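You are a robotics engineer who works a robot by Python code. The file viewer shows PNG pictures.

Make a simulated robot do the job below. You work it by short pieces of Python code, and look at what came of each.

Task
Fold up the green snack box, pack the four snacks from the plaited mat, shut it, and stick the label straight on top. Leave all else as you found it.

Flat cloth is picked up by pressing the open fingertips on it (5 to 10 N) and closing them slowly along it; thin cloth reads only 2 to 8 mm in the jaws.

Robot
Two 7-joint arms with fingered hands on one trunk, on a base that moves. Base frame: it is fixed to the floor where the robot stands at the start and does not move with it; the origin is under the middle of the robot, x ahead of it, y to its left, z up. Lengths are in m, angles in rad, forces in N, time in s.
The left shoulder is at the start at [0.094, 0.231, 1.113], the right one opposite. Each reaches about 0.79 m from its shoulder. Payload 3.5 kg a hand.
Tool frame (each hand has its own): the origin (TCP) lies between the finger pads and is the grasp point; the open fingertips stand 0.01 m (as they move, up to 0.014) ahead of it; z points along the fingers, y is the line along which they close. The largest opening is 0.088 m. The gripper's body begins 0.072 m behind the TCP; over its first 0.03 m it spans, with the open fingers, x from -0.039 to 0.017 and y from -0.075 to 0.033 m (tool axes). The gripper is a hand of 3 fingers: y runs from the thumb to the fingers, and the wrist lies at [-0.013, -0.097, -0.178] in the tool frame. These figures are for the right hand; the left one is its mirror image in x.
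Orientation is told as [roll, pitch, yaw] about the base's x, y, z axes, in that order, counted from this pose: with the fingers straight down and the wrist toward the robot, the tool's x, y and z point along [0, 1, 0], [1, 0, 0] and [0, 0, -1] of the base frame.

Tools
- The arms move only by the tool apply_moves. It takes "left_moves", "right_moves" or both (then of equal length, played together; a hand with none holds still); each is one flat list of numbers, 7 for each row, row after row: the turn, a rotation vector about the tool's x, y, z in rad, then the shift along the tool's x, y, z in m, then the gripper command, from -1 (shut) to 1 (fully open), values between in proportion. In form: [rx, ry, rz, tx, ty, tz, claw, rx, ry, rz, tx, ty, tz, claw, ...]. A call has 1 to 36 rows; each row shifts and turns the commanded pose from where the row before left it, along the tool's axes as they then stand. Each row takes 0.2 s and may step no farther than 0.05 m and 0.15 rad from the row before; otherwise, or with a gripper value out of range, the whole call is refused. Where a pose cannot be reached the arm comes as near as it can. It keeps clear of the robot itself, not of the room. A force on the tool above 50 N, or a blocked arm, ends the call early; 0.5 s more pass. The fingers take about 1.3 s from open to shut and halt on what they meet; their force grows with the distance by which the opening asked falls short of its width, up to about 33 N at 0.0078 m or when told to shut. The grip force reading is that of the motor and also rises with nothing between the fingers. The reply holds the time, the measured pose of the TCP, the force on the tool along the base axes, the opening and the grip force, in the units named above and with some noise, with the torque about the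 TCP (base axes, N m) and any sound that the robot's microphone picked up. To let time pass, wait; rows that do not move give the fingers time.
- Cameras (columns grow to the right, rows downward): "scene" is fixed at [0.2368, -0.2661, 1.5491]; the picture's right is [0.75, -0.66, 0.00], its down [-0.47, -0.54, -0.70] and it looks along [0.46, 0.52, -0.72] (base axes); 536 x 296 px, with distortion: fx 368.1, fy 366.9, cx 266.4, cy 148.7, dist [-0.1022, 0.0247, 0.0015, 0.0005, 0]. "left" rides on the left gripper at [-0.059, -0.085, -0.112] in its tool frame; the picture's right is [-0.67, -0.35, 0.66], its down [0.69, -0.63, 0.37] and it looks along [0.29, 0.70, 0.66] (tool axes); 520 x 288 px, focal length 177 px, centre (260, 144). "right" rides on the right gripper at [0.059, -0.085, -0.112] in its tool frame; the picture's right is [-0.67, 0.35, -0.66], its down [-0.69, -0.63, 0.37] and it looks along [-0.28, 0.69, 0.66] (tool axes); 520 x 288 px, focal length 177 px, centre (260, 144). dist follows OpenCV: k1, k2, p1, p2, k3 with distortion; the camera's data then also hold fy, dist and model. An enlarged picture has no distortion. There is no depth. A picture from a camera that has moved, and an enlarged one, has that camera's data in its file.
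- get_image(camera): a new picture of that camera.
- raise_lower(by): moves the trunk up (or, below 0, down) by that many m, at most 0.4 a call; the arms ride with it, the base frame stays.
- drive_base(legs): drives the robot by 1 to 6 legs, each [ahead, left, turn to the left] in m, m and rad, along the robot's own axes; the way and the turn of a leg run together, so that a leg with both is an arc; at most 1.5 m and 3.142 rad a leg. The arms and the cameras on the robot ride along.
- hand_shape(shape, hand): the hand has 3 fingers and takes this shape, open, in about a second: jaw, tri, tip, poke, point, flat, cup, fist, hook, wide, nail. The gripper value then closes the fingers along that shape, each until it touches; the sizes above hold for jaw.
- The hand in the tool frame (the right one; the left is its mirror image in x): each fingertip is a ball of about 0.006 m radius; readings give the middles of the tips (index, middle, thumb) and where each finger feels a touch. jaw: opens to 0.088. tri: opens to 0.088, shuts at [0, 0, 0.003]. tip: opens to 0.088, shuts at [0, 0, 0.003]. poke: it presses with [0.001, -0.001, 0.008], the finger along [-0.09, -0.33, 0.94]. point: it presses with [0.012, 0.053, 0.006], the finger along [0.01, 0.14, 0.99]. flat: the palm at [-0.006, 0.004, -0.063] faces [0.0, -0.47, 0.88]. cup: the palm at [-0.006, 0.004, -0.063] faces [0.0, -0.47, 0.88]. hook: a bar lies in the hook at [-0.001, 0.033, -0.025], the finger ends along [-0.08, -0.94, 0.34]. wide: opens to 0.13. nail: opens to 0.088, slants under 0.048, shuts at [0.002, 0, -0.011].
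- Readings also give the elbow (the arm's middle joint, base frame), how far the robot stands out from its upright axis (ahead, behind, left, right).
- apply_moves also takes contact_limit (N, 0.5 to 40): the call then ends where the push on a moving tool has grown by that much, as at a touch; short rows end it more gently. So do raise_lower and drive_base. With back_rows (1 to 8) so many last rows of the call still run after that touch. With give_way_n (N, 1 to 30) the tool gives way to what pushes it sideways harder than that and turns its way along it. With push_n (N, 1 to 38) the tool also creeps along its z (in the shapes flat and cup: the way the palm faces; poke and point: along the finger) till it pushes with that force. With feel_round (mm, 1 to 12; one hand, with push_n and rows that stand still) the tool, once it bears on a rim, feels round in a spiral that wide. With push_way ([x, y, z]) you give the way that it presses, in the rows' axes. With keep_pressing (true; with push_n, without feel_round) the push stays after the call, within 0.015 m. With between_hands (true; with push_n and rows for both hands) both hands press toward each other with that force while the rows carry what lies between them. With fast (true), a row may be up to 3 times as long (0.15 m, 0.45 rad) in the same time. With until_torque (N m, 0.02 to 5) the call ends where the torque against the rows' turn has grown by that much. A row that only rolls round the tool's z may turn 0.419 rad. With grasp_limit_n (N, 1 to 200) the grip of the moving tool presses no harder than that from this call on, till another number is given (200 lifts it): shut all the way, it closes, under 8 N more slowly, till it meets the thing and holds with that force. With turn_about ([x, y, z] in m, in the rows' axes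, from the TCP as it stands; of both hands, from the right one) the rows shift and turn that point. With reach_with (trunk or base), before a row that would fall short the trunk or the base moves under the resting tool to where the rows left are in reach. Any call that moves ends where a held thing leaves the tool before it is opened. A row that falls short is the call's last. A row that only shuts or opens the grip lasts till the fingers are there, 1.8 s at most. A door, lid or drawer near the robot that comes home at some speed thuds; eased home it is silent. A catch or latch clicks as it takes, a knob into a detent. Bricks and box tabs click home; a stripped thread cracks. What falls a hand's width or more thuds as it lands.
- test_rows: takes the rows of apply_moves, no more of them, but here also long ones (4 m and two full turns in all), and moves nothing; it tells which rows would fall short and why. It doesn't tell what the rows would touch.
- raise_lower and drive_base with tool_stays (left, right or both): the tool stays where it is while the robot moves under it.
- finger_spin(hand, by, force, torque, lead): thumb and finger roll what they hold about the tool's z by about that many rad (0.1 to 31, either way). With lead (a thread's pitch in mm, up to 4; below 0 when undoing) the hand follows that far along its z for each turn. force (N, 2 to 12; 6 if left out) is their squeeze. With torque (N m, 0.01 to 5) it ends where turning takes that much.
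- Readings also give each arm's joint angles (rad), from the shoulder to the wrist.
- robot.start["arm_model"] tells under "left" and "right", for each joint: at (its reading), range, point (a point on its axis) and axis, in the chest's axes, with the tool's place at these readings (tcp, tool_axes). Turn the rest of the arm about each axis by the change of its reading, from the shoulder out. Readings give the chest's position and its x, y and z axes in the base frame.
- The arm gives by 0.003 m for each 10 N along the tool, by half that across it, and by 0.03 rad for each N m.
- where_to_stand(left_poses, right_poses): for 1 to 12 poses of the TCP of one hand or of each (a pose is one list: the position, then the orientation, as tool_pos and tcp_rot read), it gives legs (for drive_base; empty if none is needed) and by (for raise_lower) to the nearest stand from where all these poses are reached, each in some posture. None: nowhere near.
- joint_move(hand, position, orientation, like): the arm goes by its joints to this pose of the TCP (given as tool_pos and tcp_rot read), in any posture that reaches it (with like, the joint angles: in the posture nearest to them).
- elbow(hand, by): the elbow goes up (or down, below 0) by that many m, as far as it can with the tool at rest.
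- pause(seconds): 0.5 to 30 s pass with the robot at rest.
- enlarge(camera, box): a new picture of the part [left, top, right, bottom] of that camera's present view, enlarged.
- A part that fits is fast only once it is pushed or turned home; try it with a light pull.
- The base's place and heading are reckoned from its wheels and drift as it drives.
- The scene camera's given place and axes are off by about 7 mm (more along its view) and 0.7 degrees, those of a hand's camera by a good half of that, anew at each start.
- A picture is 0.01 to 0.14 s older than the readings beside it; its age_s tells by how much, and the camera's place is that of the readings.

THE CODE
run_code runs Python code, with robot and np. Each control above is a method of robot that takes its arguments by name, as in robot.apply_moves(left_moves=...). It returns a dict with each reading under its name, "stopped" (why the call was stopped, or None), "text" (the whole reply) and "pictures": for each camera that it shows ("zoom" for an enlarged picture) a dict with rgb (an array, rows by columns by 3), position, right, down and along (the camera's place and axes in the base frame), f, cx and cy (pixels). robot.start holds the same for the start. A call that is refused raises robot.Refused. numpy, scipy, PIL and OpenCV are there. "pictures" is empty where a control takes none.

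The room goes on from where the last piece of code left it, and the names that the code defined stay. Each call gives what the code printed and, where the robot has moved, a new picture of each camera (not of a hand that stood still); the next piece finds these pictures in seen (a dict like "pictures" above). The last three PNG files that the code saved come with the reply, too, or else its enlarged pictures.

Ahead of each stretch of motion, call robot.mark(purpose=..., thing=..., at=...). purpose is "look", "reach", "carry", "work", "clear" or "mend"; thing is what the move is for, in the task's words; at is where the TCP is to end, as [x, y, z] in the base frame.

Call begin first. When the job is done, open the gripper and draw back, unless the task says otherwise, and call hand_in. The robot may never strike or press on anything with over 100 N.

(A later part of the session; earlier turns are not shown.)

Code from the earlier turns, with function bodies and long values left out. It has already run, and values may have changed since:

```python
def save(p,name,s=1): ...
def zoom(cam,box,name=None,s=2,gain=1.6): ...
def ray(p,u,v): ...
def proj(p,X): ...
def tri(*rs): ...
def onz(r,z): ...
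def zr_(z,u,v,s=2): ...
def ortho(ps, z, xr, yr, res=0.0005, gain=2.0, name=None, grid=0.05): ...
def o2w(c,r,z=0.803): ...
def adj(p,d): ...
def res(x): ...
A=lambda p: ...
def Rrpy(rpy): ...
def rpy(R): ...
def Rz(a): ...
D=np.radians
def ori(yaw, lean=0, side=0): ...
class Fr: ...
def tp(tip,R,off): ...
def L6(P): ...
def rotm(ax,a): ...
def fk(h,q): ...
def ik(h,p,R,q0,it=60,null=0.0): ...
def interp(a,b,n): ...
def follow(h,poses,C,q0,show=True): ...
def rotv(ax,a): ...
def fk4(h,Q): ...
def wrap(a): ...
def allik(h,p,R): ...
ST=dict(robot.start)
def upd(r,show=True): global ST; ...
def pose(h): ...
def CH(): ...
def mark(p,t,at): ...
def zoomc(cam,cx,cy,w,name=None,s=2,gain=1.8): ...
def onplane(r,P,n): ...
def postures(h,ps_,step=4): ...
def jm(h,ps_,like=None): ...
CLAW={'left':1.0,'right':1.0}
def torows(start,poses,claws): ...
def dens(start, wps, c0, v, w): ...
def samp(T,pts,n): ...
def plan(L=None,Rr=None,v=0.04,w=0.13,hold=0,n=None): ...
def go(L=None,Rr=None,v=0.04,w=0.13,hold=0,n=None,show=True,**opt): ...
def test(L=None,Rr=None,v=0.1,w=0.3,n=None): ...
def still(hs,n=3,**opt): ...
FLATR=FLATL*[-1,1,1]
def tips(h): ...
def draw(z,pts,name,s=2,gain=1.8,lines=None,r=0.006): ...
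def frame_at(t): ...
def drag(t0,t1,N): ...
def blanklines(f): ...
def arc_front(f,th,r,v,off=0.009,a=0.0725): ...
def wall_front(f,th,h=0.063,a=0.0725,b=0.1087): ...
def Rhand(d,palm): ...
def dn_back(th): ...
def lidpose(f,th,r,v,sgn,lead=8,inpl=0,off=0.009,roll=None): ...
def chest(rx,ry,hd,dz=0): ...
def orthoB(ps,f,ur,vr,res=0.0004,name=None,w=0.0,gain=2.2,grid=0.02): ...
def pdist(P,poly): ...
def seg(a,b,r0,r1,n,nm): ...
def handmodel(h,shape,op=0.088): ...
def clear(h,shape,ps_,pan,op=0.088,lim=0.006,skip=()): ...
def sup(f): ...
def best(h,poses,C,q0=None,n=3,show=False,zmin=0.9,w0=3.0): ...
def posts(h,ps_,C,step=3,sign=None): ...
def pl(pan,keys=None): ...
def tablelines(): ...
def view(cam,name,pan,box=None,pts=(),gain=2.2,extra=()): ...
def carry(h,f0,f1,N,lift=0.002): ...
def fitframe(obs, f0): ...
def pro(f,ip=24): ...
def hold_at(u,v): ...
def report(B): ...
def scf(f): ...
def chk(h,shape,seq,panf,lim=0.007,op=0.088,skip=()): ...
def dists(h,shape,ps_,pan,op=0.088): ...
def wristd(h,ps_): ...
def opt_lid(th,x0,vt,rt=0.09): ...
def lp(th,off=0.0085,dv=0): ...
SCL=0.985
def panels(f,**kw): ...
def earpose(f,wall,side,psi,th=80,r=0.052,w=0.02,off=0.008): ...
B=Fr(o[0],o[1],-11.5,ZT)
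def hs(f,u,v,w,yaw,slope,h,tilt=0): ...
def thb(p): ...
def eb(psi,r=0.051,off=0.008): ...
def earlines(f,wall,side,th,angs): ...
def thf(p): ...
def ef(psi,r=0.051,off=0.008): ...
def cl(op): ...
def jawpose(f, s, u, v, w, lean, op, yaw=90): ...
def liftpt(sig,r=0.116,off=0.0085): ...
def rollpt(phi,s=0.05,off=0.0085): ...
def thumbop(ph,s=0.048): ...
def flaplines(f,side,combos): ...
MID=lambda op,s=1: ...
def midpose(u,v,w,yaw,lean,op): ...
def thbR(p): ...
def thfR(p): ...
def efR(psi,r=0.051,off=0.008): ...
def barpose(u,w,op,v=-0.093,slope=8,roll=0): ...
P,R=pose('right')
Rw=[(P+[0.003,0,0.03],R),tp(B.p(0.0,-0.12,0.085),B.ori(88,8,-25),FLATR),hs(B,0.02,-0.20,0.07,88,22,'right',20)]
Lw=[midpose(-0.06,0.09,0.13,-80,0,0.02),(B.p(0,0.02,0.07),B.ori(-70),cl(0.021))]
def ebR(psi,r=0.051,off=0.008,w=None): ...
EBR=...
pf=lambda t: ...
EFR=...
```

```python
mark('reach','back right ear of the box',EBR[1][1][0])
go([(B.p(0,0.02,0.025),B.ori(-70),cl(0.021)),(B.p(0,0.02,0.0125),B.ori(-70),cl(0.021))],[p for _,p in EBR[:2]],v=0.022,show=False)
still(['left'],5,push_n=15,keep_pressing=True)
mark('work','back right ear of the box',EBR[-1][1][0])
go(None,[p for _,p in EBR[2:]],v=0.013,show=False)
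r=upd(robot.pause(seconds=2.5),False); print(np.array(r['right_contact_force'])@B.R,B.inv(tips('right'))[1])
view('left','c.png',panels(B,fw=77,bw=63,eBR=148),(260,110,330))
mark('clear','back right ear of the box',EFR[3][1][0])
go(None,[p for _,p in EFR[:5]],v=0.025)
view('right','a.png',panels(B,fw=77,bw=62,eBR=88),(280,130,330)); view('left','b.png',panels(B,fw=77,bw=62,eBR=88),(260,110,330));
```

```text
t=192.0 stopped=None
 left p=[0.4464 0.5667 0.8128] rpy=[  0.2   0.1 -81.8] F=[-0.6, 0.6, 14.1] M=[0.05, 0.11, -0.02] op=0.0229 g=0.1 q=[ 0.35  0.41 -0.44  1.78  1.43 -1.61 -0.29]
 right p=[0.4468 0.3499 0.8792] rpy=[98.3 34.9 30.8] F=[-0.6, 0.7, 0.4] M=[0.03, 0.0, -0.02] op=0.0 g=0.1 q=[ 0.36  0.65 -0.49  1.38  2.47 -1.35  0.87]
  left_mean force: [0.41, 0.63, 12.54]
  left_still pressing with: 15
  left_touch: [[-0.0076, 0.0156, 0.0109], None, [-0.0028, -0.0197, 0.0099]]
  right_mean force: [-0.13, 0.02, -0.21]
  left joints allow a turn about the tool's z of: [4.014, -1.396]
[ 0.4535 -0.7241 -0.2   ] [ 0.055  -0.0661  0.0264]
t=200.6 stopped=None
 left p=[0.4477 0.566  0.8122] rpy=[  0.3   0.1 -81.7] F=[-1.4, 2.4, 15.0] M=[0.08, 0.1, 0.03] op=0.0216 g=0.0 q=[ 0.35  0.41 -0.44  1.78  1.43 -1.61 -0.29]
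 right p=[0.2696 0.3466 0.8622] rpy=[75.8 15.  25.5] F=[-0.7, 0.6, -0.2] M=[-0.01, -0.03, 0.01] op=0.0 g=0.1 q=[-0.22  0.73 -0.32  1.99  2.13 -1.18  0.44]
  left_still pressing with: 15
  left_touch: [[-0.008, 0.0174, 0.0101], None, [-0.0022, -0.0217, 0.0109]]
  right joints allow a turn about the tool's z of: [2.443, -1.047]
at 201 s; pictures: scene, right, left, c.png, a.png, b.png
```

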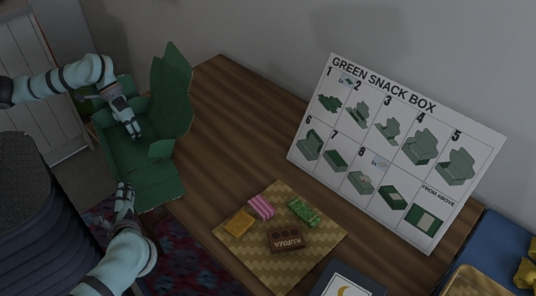

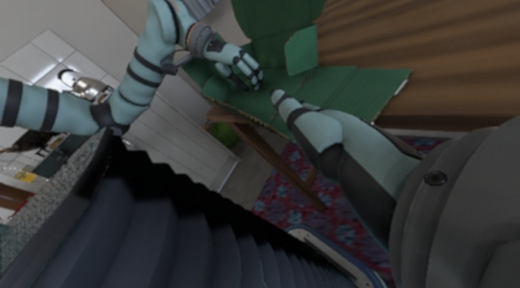

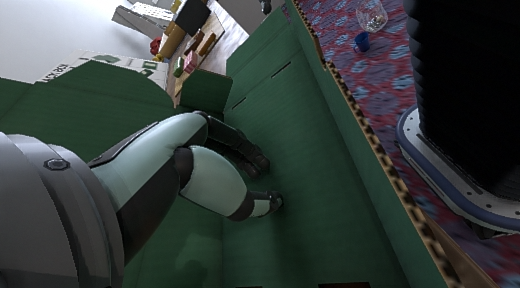

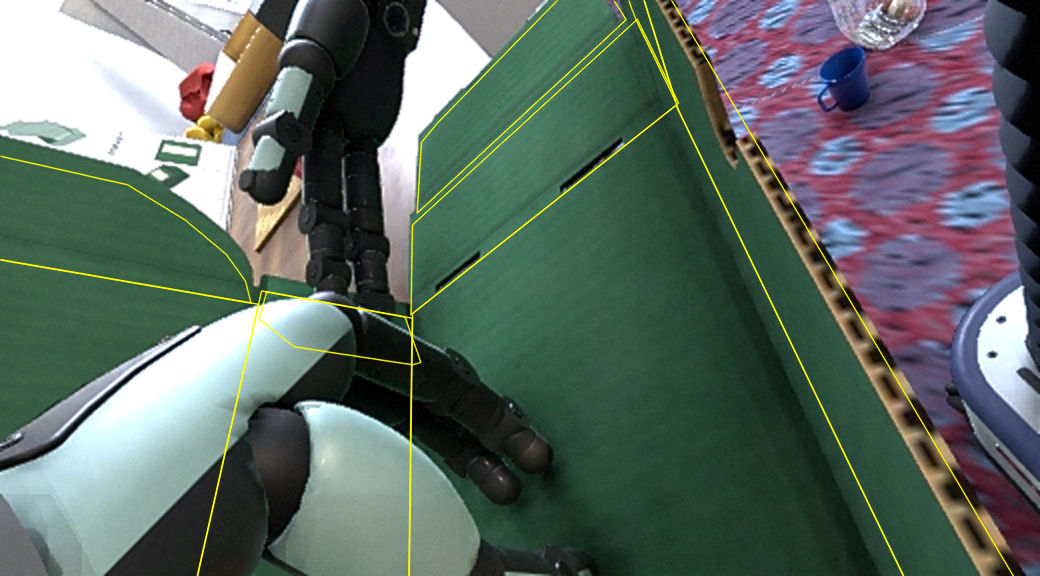

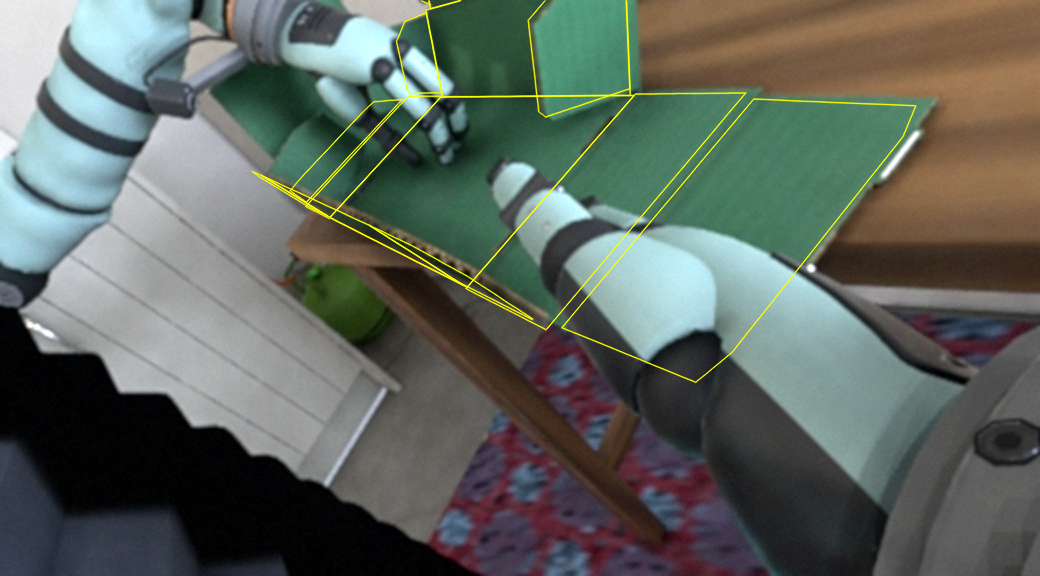

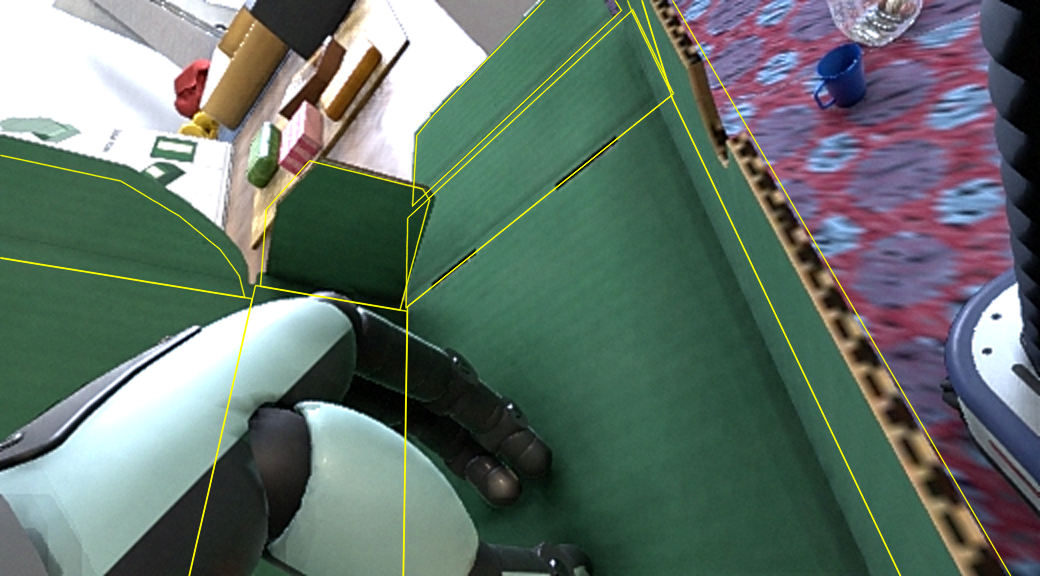

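```python
print([(a,np.round(B.inv(p[0]),3)) for a,p in EFR])
print(pose('right'),pose('left'))
```

```text
[(0, array([-0.04 , -0.119,  0.069])), (0, array([-0.041, -0.147,  0.074])), (0, array([-0.042, -0.162,  0.077])), (0, array([-0.08 , -0.204,  0.062])), (0, array([-0.128, -0.234,  0.054])), (0, array([-0.173, -0.232,  0.039])), (0, array([-0.174, -0.198,  0.029])), (10, array([-0.154, -0.195,  0.034])), (30, array([-0.136, -0.191,  0.038])), (50, array([-0.118, -0.184,  0.041])), (70, array([-0.107, -0.173,  0.045])), (90, array([-0.1  , -0.158,  0.049])), (110, array([-0.098, -0.145,  0.054])), (125, array([-0.1  , -0.136,  0.056])), (137, array([-0.104, -0.13 ,  0.056])), (145, array([-0.108, -0.125,  0.055])), (152, array([-0.112, -0.121,  0.054]))]
(array([0.2696, 0.3466, 0.8622]), array([[ 0.1202,  0.872 , -0.4744],
       [ 0.3291,  0.4159,  0.8478],
       [ 0.9366, -0.258 , -0.237 ]])) (array([0.4477, 0.566 , 0.8122]), array([[ 0.9895,  0.1443,  0.0047],
       [ 0.1443, -0.9895,  0.0027],
       [ 0.005 , -0.002 , -1.    ]]))
at 201 s; pictures: none, as the robot has not moved
```

```python
mark('work','front right ear of the green snack box',EFR[-1][1][0])
r=go(None,[p for _,p in EFR[5:7]],v=0.03,show=False)
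if not r['stopped']:
    r=go(None,[p for _,p in EFR[7:]],v=0.013)
    print(B.inv(pose('right')[0]))
```

```text
t=205.2 stopped=None
 left p=[0.4477 0.5653 0.8133] rpy=[  0.3   0.1 -81.8] F=[-1.0, -2.5, 14.9] M=[0.07, 0.09, 0.02] op=0.0215 g=0.1 q=[ 0.35  0.41 -0.44  1.78  1.43 -1.61 -0.29]
 right p=[0.3084 0.4491 0.8552] rpy=[75.8 14.3 41.6] F=[0.6, -0.7, 0.3] M=[-0.02, -0.01, -0.04] op=0.0 g=0.0 q=[ 0.16  0.54 -0.58  1.79  2.05 -1.3   0.57]
  left_still pressing with: 15
  left_touch: [[-0.0079, 0.0185, 0.0098], None, [-0.0034, -0.0203, 0.0099]]
  right_touch: [None, [-0.0099, 0.0886, -0.0101], None]
  right joints allow a turn about the tool's z of: [2.269, -1.222]
[-0.1129 -0.1233  0.0527]
at 205 s; pictures: scene, right
```

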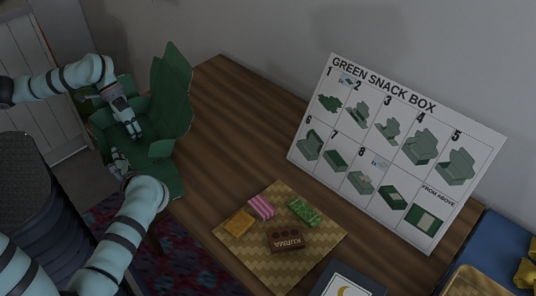

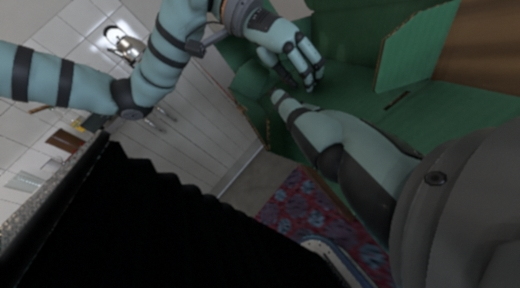

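```python
r=upd(robot.pause(seconds=2.0),False)
z=zoomc('scene',135,140,130,'a.png')
```

```text
at 207 s; pictures: scene, a.png
```

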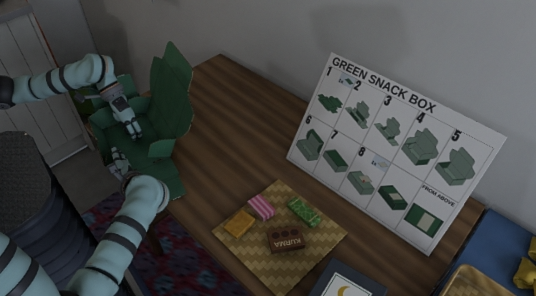

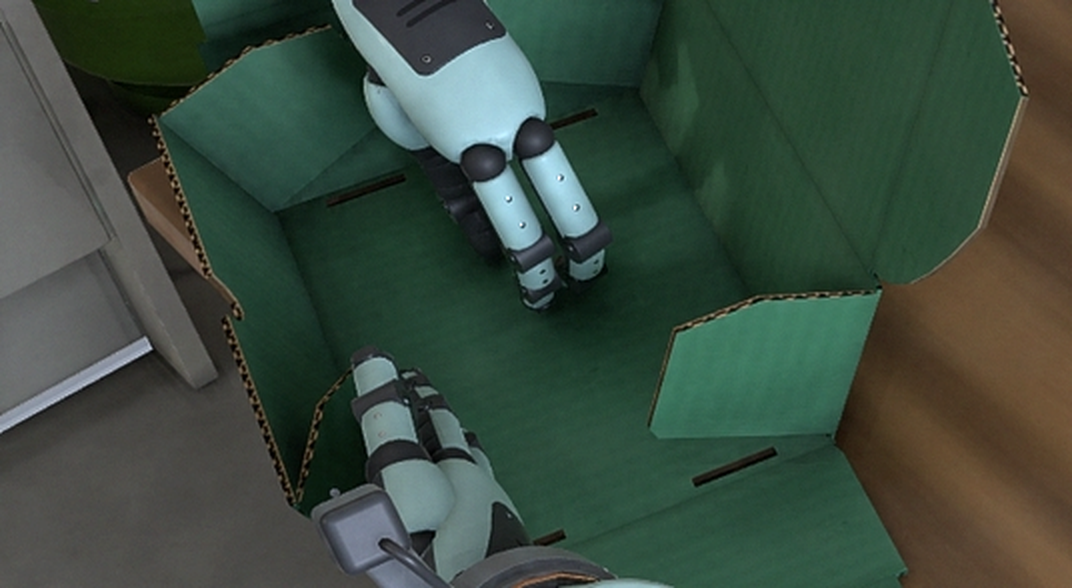

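```python
ps=[efR(130),efR(105),efR(85,0.055), hs(B,-0.02,-0.185,0.04,88,20,'right')]
mark('clear','front right ear of the green snack box',ps[-1][0])
r=go(None,ps,v=0.025)
pan=panels(B,fw=70,bw=64,eFL=88,eFR=88,eBL=88,eBR=88,sL=47,rL=45)
z=view('scene','a.png',panels(scf(B),fw=70,bw=64,eFL=88,eFR=88,eBL=88,eBR=88,sL=47,rL=45),box=(135,135,150))
z=view('right','b.png',pan)
```

```text
t=208.7 stopped=None
 left p=[0.4475 0.5651 0.8132] rpy=[  0.3   0.  -81.8] F=[-1.0, -1.6, 15.2] M=[0.14, 0.11, -0.05] op=0.024 g=0.0 q=[ 0.35  0.41 -0.44  1.78  1.43 -1.61 -0.29]
 right p=[0.3047 0.3404 0.8681] rpy=[76.  14.6 31.7] F=[0.4, -0.7, 0.5] M=[-0.02, 0.0, -0.03] op=0.0 g=0.1 q=[-0.04  0.74 -0.35  1.87  2.24 -1.31  0.48]
  left_still pressing with: 15
  left_touch: [[-0.0086, 0.0182, 0.0098], None, [-0.0031, -0.0223, 0.0102]]
  right joints allow a turn about the tool's z of: [2.443, -1.047]
at 209 s; pictures: scene, right, a.png, b.png
```

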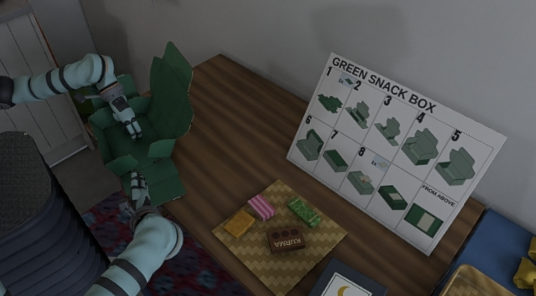

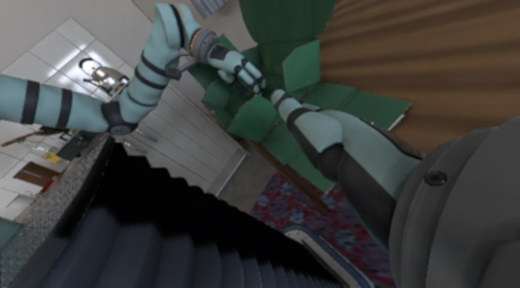

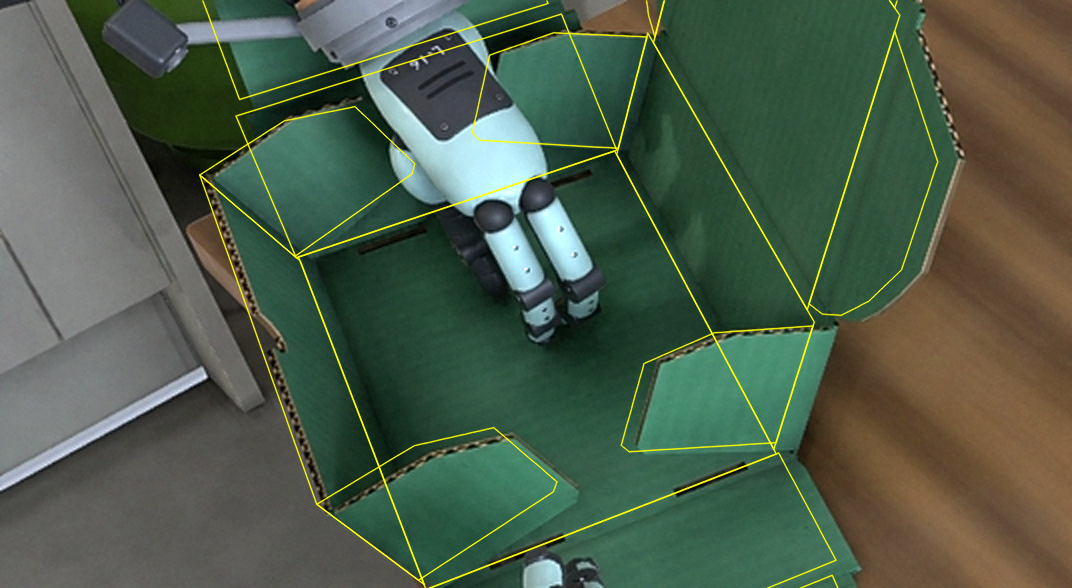

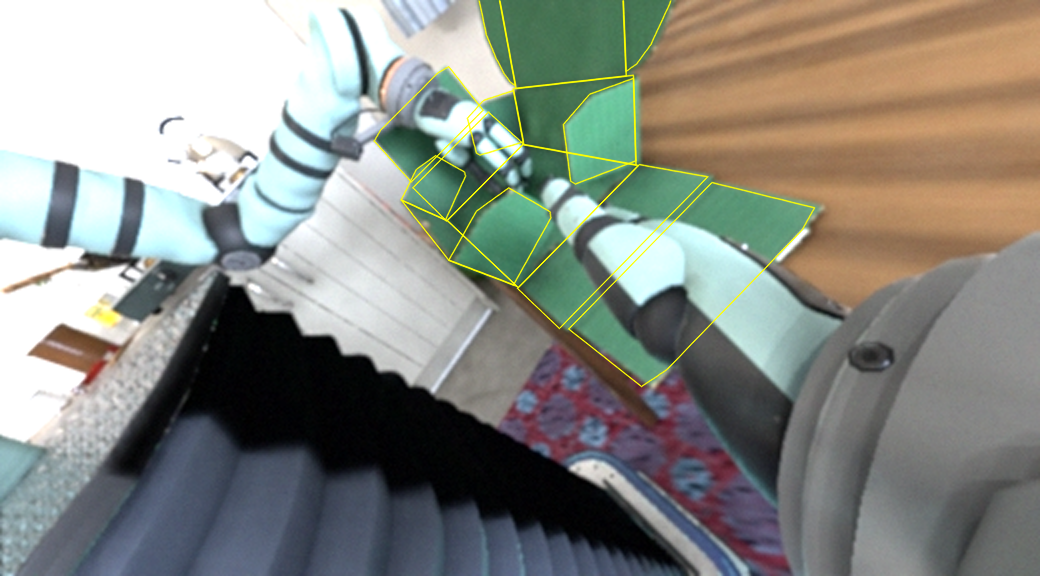

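```python
pan=panels(B,fw=72,bw=64,eFL=88,eFR=88,eBL=88,eBR=88,sL=47,rL=45)
z=view('right','b.png',pan,box=(275,90,130))
```

```text
at 209 s; pictures: b.png
```

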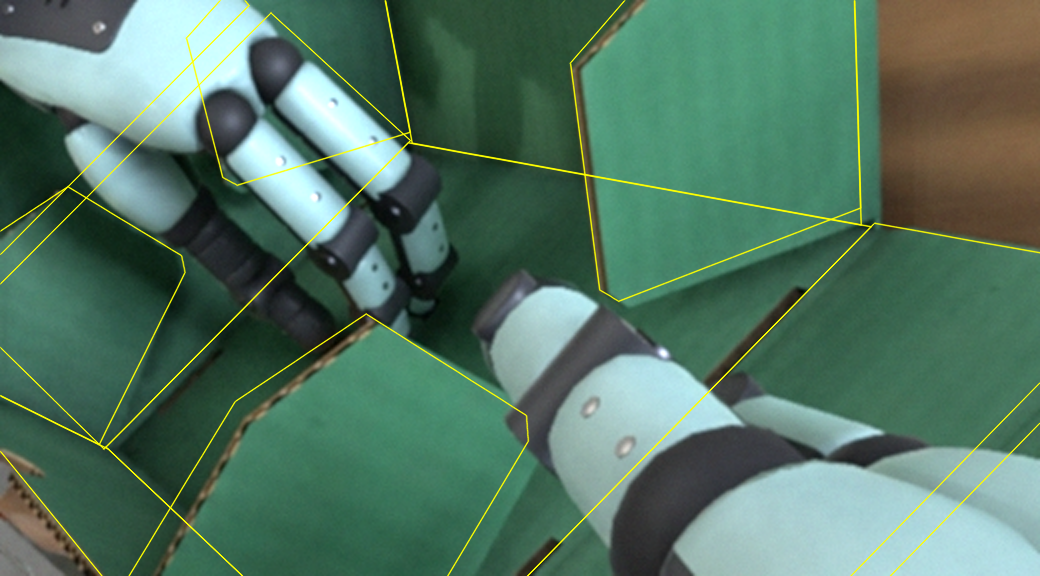

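```python
from scipy.optimize import least_squares
def earcontact(sg,th,a,rad=0.0072):
    a0,h0,a1,h1=0.041*SCL,0.062*SCL,0.066*SCL,0.048*SCL
    h=np.interp(a,[0,a0,a1],[0.064*SCL,h0,h1]); n=np.array([h0-h1,a1-a0]); n/=np.linalg.norm(n)
    a_c,h_c=a+rad*n[0],h+rad*n[1]; t=D(90-th)
    return np.array([sg*(0.0704-a_c*np.cos(t)+h_c*np.sin(t)), -0.0015+a_c*np.sin(t)+h_c*np.cos(t)])
def barpts(x,v,slope,ve=-0.1035):
    ps=barpose(x[0],x[1],x[2],v,slope,x[3]); P,r,nm=handmodel('right','jaw',x[2]); Q=B.inv(ps[0]+P@ps[1].T); nm=np.array(nm); out=[]
    for k in('thumb','mid'):
        q=Q[(nm==k)|(nm==k+'tip')]; q=q[np.argsort(q[:,1])]
        out.append([np.interp(ve,q[:,1],q[:,0]),np.interp(ve,q[:,1],q[:,2])])
    return np.array(out)
def bars(tf,tb,af,ab,v=-0.094,slope=10,up=0):
    T=np.array([earcontact(-1,tf,af),earcontact(1,tb,ab)])+[0,up]
    s=least_squares(lambda x:(barpts(x,v,slope)-T).ravel()*1000,[0,0.07,0.04,0],x_scale=[.01,.01,.01,10])
    return s.x,barpose(s.x[0],s.x[1],s.x[2],v,slope,s.x[3])
BP=[]
for tf,tb,af,ab,up in[(78,63,0.047,0.049,0.012),(78,63,0.047,0.049,0.002),(80,69,0.047,0.049,0),(83,76,0.048,0.049,0),(86,83,0.048,0.0495,0),(89,89,0.049,0.05,0)]:
    x,p=bars(tf,tb,af,ab,up=up); BP.append(p)
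    pan=panels(B,fw=tf,bw=tb,eFL=88,eFR=88,eBL=88,eBR=88,sL=47,rL=45)
    print(tf,tb,np.round(x,4),round(wristd('right',p),3) if False else '',clear('right','jaw',p,pan,x[2]))
pan=panels(B,fw=90,bw=90,eFL=88,eFR=88,eBL=88,eBR=88,sL=47,rL=45)
print('left',clear('left','jaw',pose('left'),pan,0.022,lim=0.02))
```

```text
78 63 [  0.0049   0.0889   0.0717 -10.4127]  
78 63 [  0.0049   0.0789   0.0717 -10.4127]  mid-earBR:1 midtip-earBR:1 thumbtip-earFR:1 thumb-earFR:4
80 69 [  0.0023   0.0751   0.0586 -11.1135]  mid-earBR:-1 midtip-earBR:-1 thumbtip-earFR:-0 thumb-earFR:2
83 76 [  0.0004   0.0719   0.0413 -12.4915]  mid-earBR:-1 midtip-earBR:-1 thumbtip-earFR:0 thumb-earFR:1
86 83 [ -0.0019   0.0682   0.0251 -12.6134]  mid-earBR:-1 midtip-earBR:-1 thumb-earFR:-1 thumbtip-earFR:0
89 89 [ -0.0029   0.0641   0.0099 -13.2666]  thumb-earFR:-2 mid-earBR:-1 midtip-earBR:-1 thumbtip-earFR:-1
left idxtip-base:1 midtip-base:1 thumbtip-base:2 idxtip-table:4 midtip-table:4 thumbtip-table:5 idx-base:14 mid-base:14 idx-table:17 mid-table:17
at 209 s; pictures: none, as the robot has not moved
```

```python
pan=panels(B,fw=78,bw=63,eFL=88,eFR=88,eBL=88,eBR=88,sL=47,rL=45)
print('now',clear('right','jaw',pose('right'),pan,0.088,lim=0.02))
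p0=pose('right'); via=(BP[0][0]+B.R@[-0.02,-0.04,0.006],BP[0][1],BP[0][2])
for a,b in((p0,via),(via,BP[0])):
    for q in interp(a[:2],b[:2],5): print(np.round(B.inv(q[0]),3),clear('right','jaw',q,pan,0.08,lim=0.012))
r=test(None,[via]+BP)
```

```text
now 
[-0.079 -0.211  0.071] 
[-0.063 -0.192  0.077] 
[-0.047 -0.173  0.083] 
[-0.031 -0.153  0.089] 
[-0.015 -0.134  0.095] 
[-0.011 -0.126  0.094] 
[-0.007 -0.118  0.092] 
[-0.003 -0.11   0.091] thumbtip-earFR:9 midtip-earBR:12
[ 0.001 -0.102  0.09 ] thumbtip-earFR:8 midtip-earBR:12
[ 0.005 -0.094  0.089] thumbtip-earFR:9 mid-earBR:12 midtip-earBR:12
every row is in reach
right fingertips at the last pose, as now bent (base frame): [[0.495, 0.425, 0.899], [0.507, 0.424, 0.882], [0.454, 0.418, 0.918]]
at 209 s; pictures: scene
```

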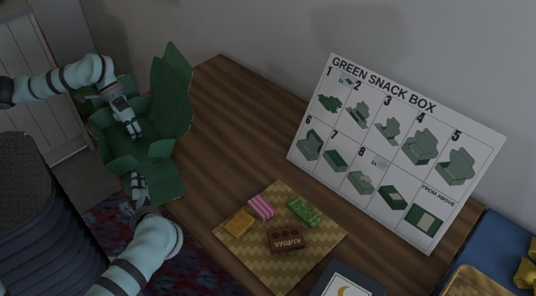

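```python
mark('reach','right ears of the green snack box',BP[0][0])
r=upd(robot.hand_shape(shape='jaw',hand='right'),False); CLAW['right']=1.0
r=go(None,[via,BP[0]],v=0.03)
print(np.round(B.inv(tips('right')),4))
z=view('right','b.png',pan,box=(260,120,260))
z=zoomc('scene',140,150,110,'a.png')
```

```text
t=211.8 stopped=None
 left p=[0.4469 0.567  0.8133] rpy=[  0.2   0.1 -81.7] F=[-0.7, 1.3, 15.3] M=[0.13, 0.09, 0.02] op=0.0213 g=0.1 q=[ 0.35  0.42 -0.44  1.78  1.43 -1.61 -0.29]
 right p=[0.432  0.4562 0.8937] rpy=[ 80.  -10.   -9.6] F=[0.3, 0.2, 0.1] M=[0.0, 0.02, 0.0] op=0.0741 g=0.1 q=[-0.11  0.2  -0.4   1.87  1.6  -0.45  0.07]
  left_still pressing with: 15
  left_touch: [[-0.0095, 0.0166, 0.0098], None, [-0.0034, -0.0197, 0.0096]]
  right joints allow a turn about the tool's z of: [0.0, 0.0]
[[ 0.0473 -0.0863  0.1032]
 [ 0.0494 -0.0887  0.09  ]
 [-0.035  -0.0907  0.0832]]
at 212 s; pictures: scene, right, b.png, a.png
```

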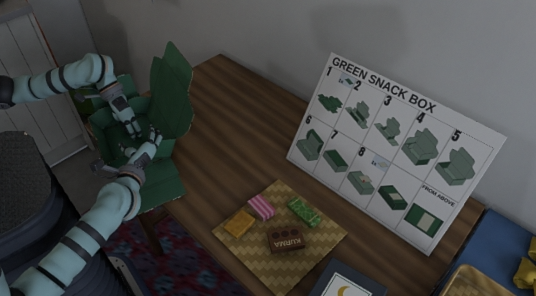

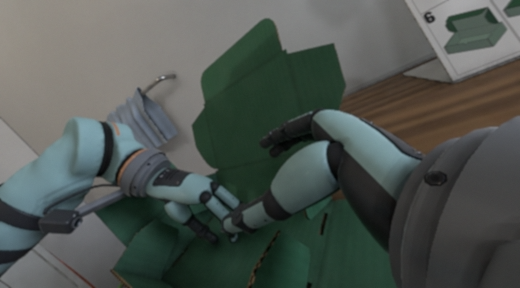

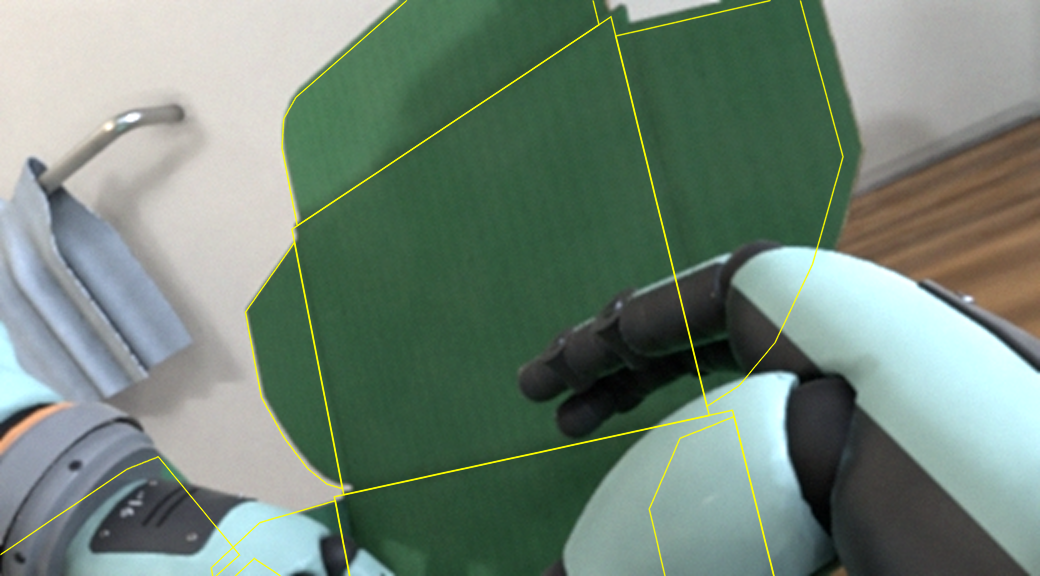

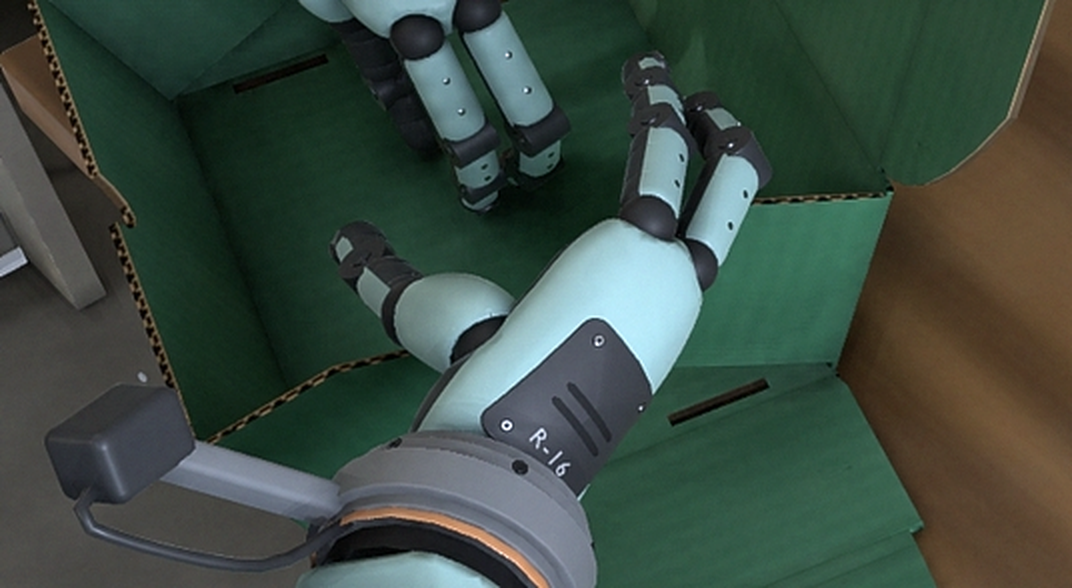

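```python
mark('work','right ears of the green snack box',BP[-1][0])
r=go(None,BP[1:],n=10,contact_limit=9)
print(np.round(B.inv(tips('right')),4),B.inv(pose('right')[0]))
pan=panels(B,fw=89,bw=89,eFL=88,eFR=88,eBL=88,eBR=88,sL=47,rL=45)
z=view('right','b.png',pan)
z=zoomc('scene',135,135,130,'a.png')
```

```text
t=214.2 stopped=stopped in row 8 (right hand): the force on the tool changed by as much as was asked; the commanded pose now lies on the row's line, as far along as the tool got
 left p=[0.4465 0.5666 0.8129] rpy=[  0.   -0.3 -81.9] F=[-2.2, 0.6, 15.7] M=[0.1, 0.12, -0.03] op=0.0216 g=0.1 q=[ 0.35  0.41 -0.44  1.78  1.43 -1.61 -0.3 ]
 right p=[0.4242 0.4558 0.8748] rpy=[ 79.8 -12.5  -9.6] F=[1.1, -0.1, 0.1] M=[0.0, 0.0, -0.03] op=0.016 g=23.1 q=[-0.13  0.21 -0.41  1.8   1.88 -0.44 -0.26]
  left_still pressing with: 15
  left_touch: [[-0.0075, 0.0168, 0.0109], None, [-0.0023, -0.0176, 0.0102]]
  right joints allow a turn about the tool's z of: [0.0, -3.84]
  stopped in row 8 (right hand): the force on the tool changed by as much as was asked; the commanded pose now lies on the row's line, as far along as the tool got
[[ 0.007  -0.0913  0.0789]
 [ 0.0108 -0.0947  0.0654]
 [ 0.0015 -0.0975  0.0743]] [-0.0007 -0.0937  0.0723]
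at 215 s; pictures: scene, right, b.png, a.png
```

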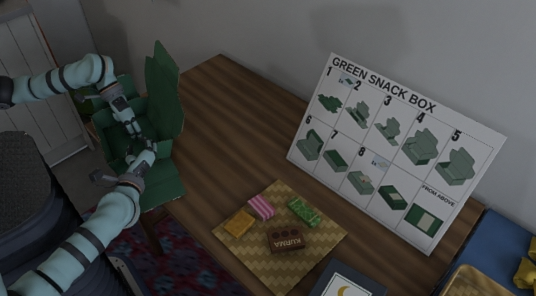

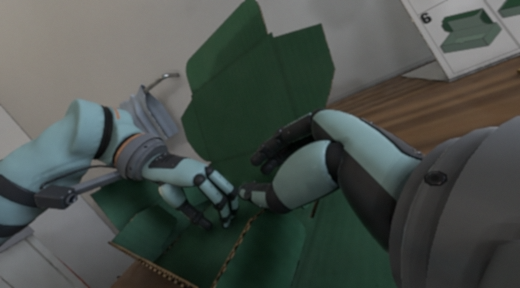

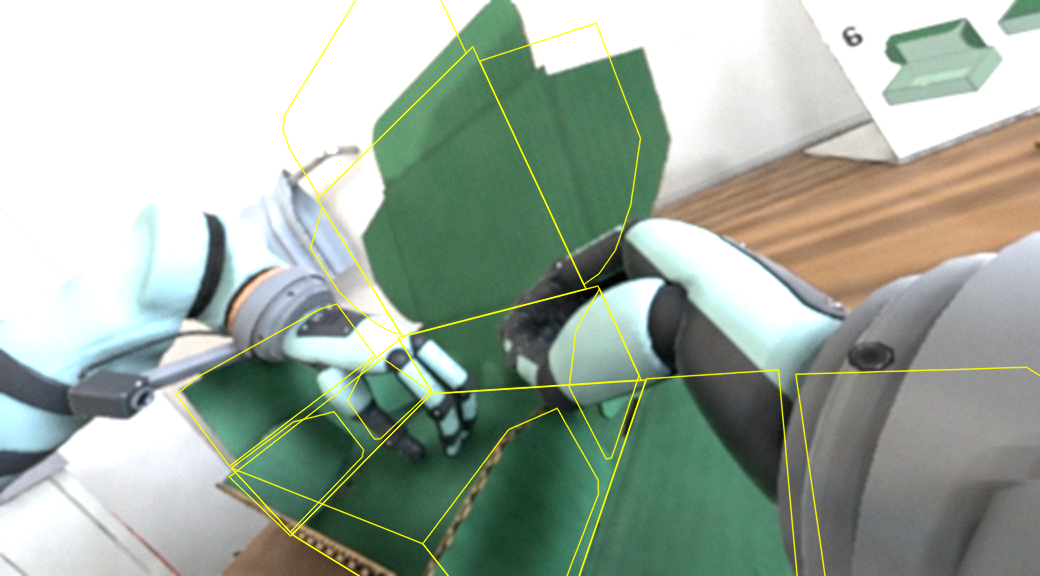

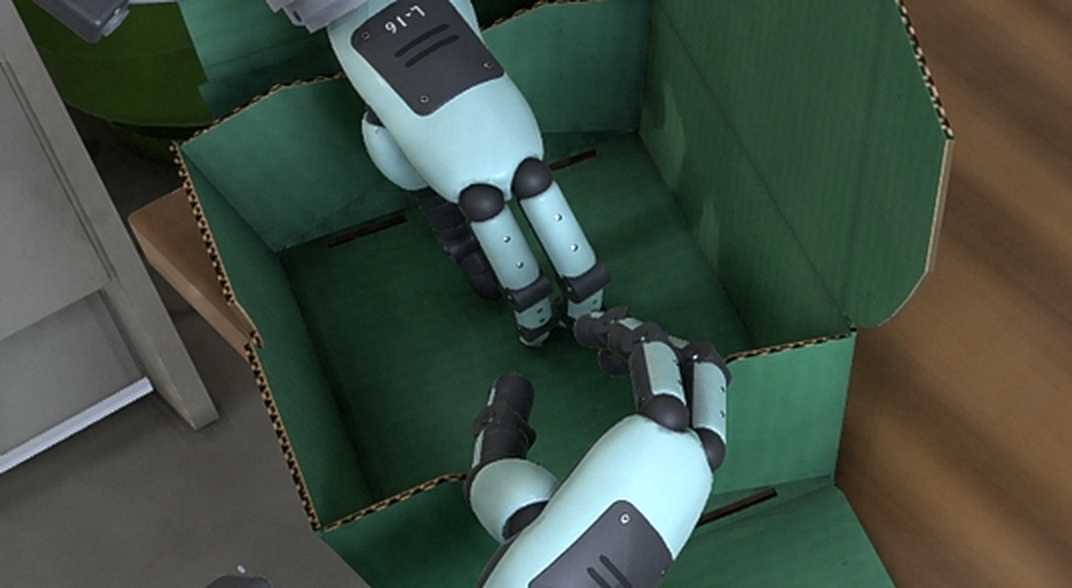

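```python
print(r['text'])
z=zoomc('scene',142,158,60,'a.png')
pan=panels(B,fw=84,bw=76,eFL=88,eFR=88,eBL=88,eBR=88,sL=47,rL=45)
z=view('right','b.png',pan,box=(260,190,200))
z=view('left','c.png',pan)
```

```text
time: 214.2
left_tool_pos: [0.4465, 0.5666, 0.8129]
left_tcp_rot: [0.0, -0.005, -1.429]
left_contact_force: [-2.2, 0.6, 15.7]
left_still pressing with: 15
left_moment: [0.1, 0.12, -0.03]
left_opening: 0.0216
left_gripper_force: 0.1
left_shape: jaw
left_fingertips: [[-0.0054, 0.0153, 0.0027], [0.0086, 0.0179, 0.0027], [0.0003, -0.0151, 0.0023]]
left_touch: [[-0.0075, 0.0168, 0.0109], -, [-0.0023, -0.0176, 0.0102]]
left_joint angles: [0.351, 0.414, -0.436, 1.78, 1.431, -1.607, -0.295]
left_elbow: [0.21, 0.8256, 0.9441]
right_tool_pos: [0.4242, 0.4558, 0.8748]
right_tcp_rot: [1.392, -0.219, -0.168]
right_contact_force: [1.1, -0.1, 0.1]
right_moment: [0.0, 0.0, -0.03]
right_opening: 0.016
right_gripper_force: 23.1
right_shape: jaw
right_fingertips: [[0.005, 0.0091, 0.0012], [-0.0093, 0.0097, 0.0003], [0.0008, 0.0025, -0.0041]]
right_joint angles: [-0.127, 0.208, -0.414, 1.798, 1.878, -0.438, -0.265]
right_elbow: [0.0281, 0.2003, 0.9118]
right joints allow a turn about the tool's z of: [0.0, -3.84]
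trunk travel left (down, up): [-0.286, 0.169]
robot x, y, heading: [0.0455, 0.4925, -0.045]
stands out: [0.443, 0.245, 0.414, 0.355]
chest position: [0.041, 0.4908, 1.2106]
chest axes: [[0.996, -0.0465, -0.0765], [0.0466, 0.9989, 0.0001], [0.0764, -0.0036, 0.9971]]
stopped in row 8 (right hand): the force on the tool changed by as much as was asked; the commanded pose now lies on the row's line, as far along as the tool got
at 215 s; pictures: a.png, b.png, c.png
```

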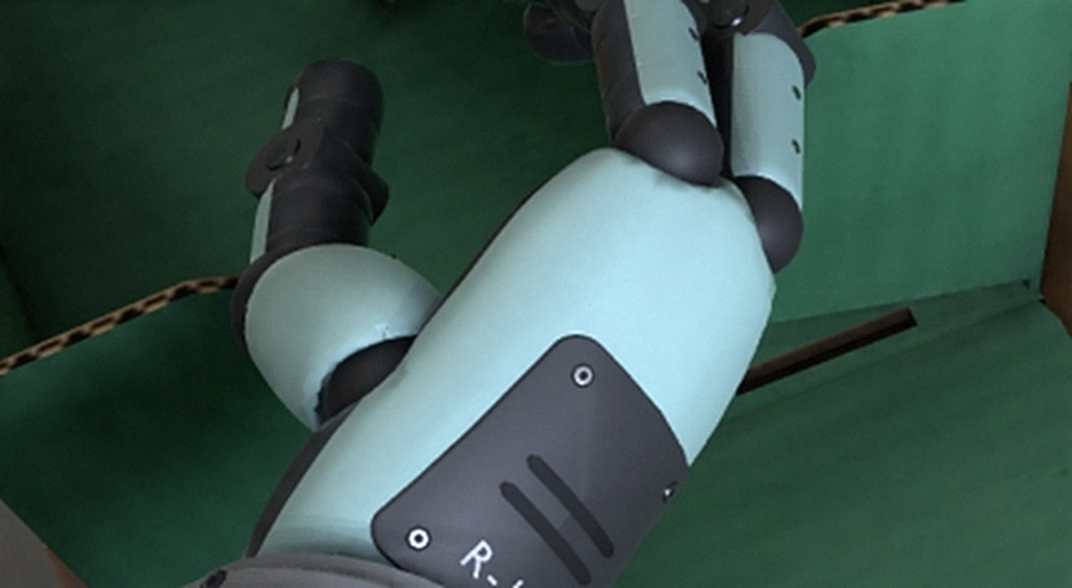

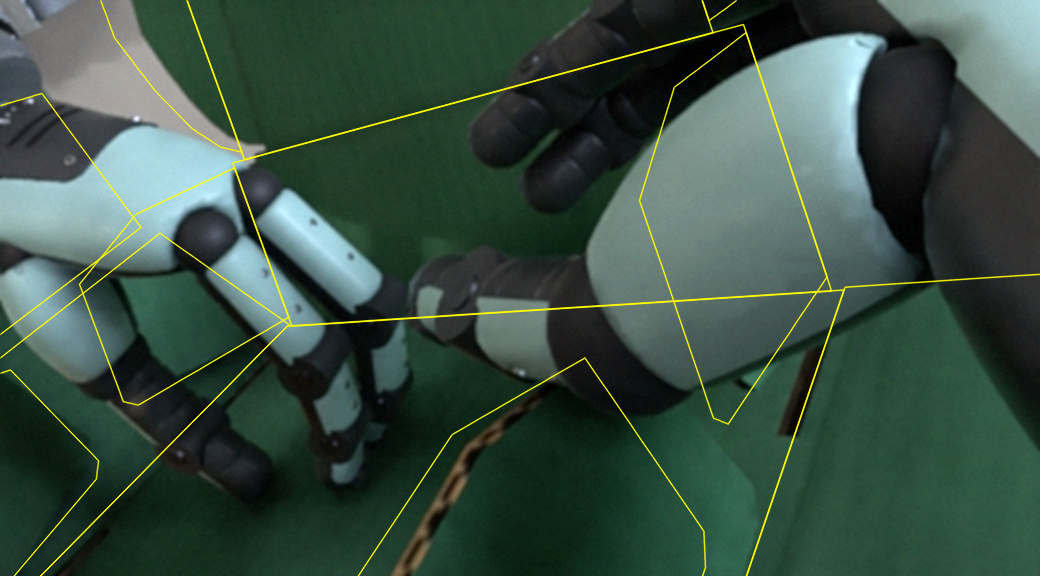

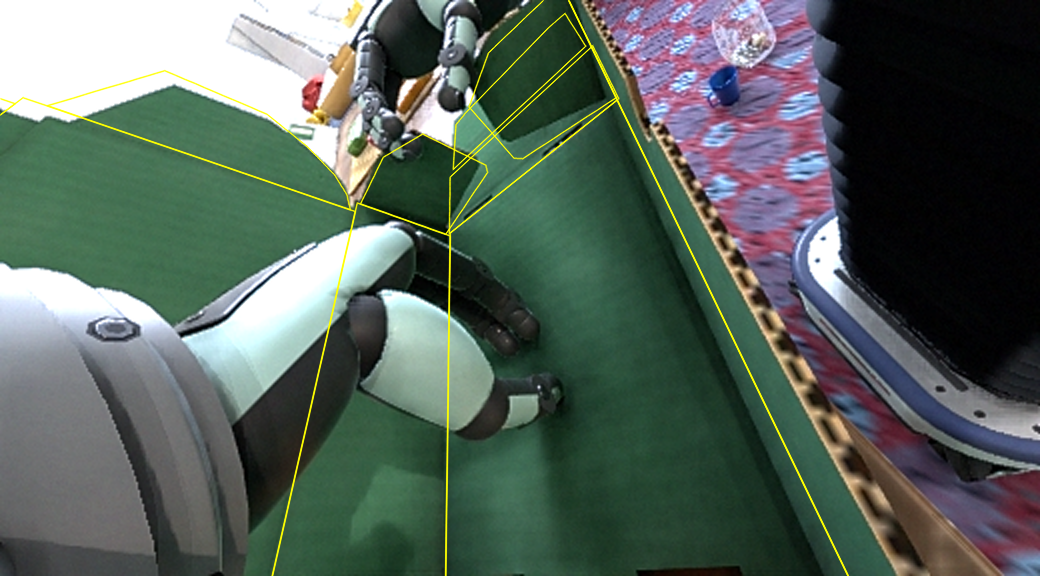

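```python
r=upd(robot.pause(seconds=0.5))
print(np.round(B.inv(tips('right')),4),B.inv(pose('right')[0]),CLAW, (CLAW['right']+1)*0.044)
z=view('left','c.png',pan,box=(225,70,130))
```

```text
t=215.3 stopped=None
 left p=[0.4485 0.5654 0.814 ] rpy=[  0.   -0.3 -81.9] F=[-1.2, -0.9, 14.8] M=[-0.08, 0.08, -0.02] op=0.0214 g=0.1 q=[ 0.35  0.41 -0.44  1.78  1.43 -1.61 -0.29]
 right p=[0.4251 0.4545 0.8741] rpy=[ 79.8 -12.4  -9.6] F=[1.7, 0.3, 2.4] M=[-0.04, 0.05, 0.03] op=0.0211 g=0.1 q=[-0.13  0.21 -0.42  1.8   1.88 -0.44 -0.26]
  left_mean force: [-0.73, -1.72, 15.23]
  left_still pressing with: 15
  left_touch: [[-0.0077, 0.0161, 0.0098], None, [-0.0023, -0.0187, 0.0104]]
  right_mean force: [1.28, -0.29, 2.04]
  right_touch: [None, None, [-0.0063, -0.0297, -0.0224]]
[[ 0.0162 -0.0888  0.0793]
 [ 0.02   -0.0929  0.0658]
 [-0.0176 -0.0926  0.0686]] [ 0.0004 -0.0948  0.0716] {'left': -0.5227272727272727, 'right': -0.7752664531172857} 0.009888276062839428
at 215 s; pictures: scene, c.png
```

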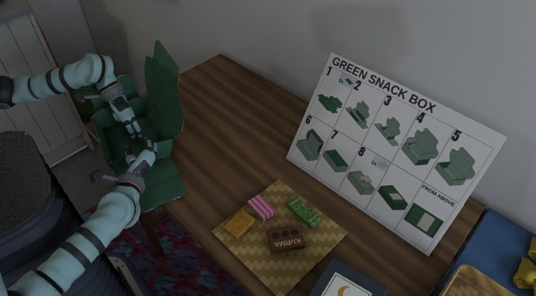

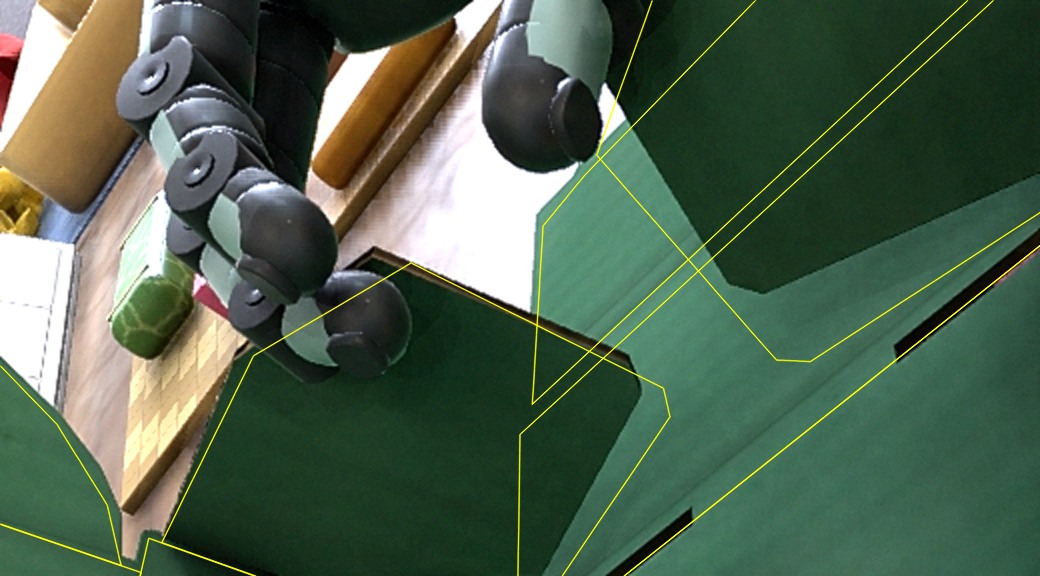

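```python
zl=z
def fitang(obs,names,x0,base):
    # obs: list of (pic,panel,idx,(u,v) in 2x display px)
    def f(x):
        pan=panels(B,**{**base,**dict(zip(names,x))}); e=[]
        for pic,k,i,uv in obs:
            o,d=zr_(pic,*uv); q=pan[k][i]-o; e+=list((q-d*(q@d)/(d@d))*1000)
        return e
    s=least_squares(f,x0); print(dict(zip(names,np.round(s.x,1))),np.round(np.linalg.norm(s.fun.reshape(-1,3),axis=1),1)); return s.x
fitang([(zl,'earBR',1,(640,392)),(zl,'earBR',2,(630,358)),(zl,'earBR',3,(373,250))],['bw','eBR'],[75,85],{})
fitang([(zl,'earFR',1,(765,292)),(zl,'earFR',2,(730,283))],['fw','eFR'],[75,85],{})
```

```text
{'bw': np.float64(71.8), 'eBR': np.float64(83.8)} [0.4 0.4 0.4]
{'fw': np.float64(66.8), 'eFR': np.float64(94.9)} [0.1 0.1]
at 215 s; pictures: none, as the robot has not moved
```

```python
zr=view('right','b.png',panels(B,fw=76,bw=72,eFL=88,eFR=80,eBL=88,eBR=84,sL=47,rL=45),box=(230,230,240))
zs=zoomc('scene',125,150,90,'a.png')
zl2=view('left','c.png',panels(B,fw=76,bw=72,eFL=88,eFR=80,eBL=88,eBR=84,sL=47,rL=45),box=(270,50,150))
```

```text
at 215 s; pictures: b.png, a.png, c.png
```

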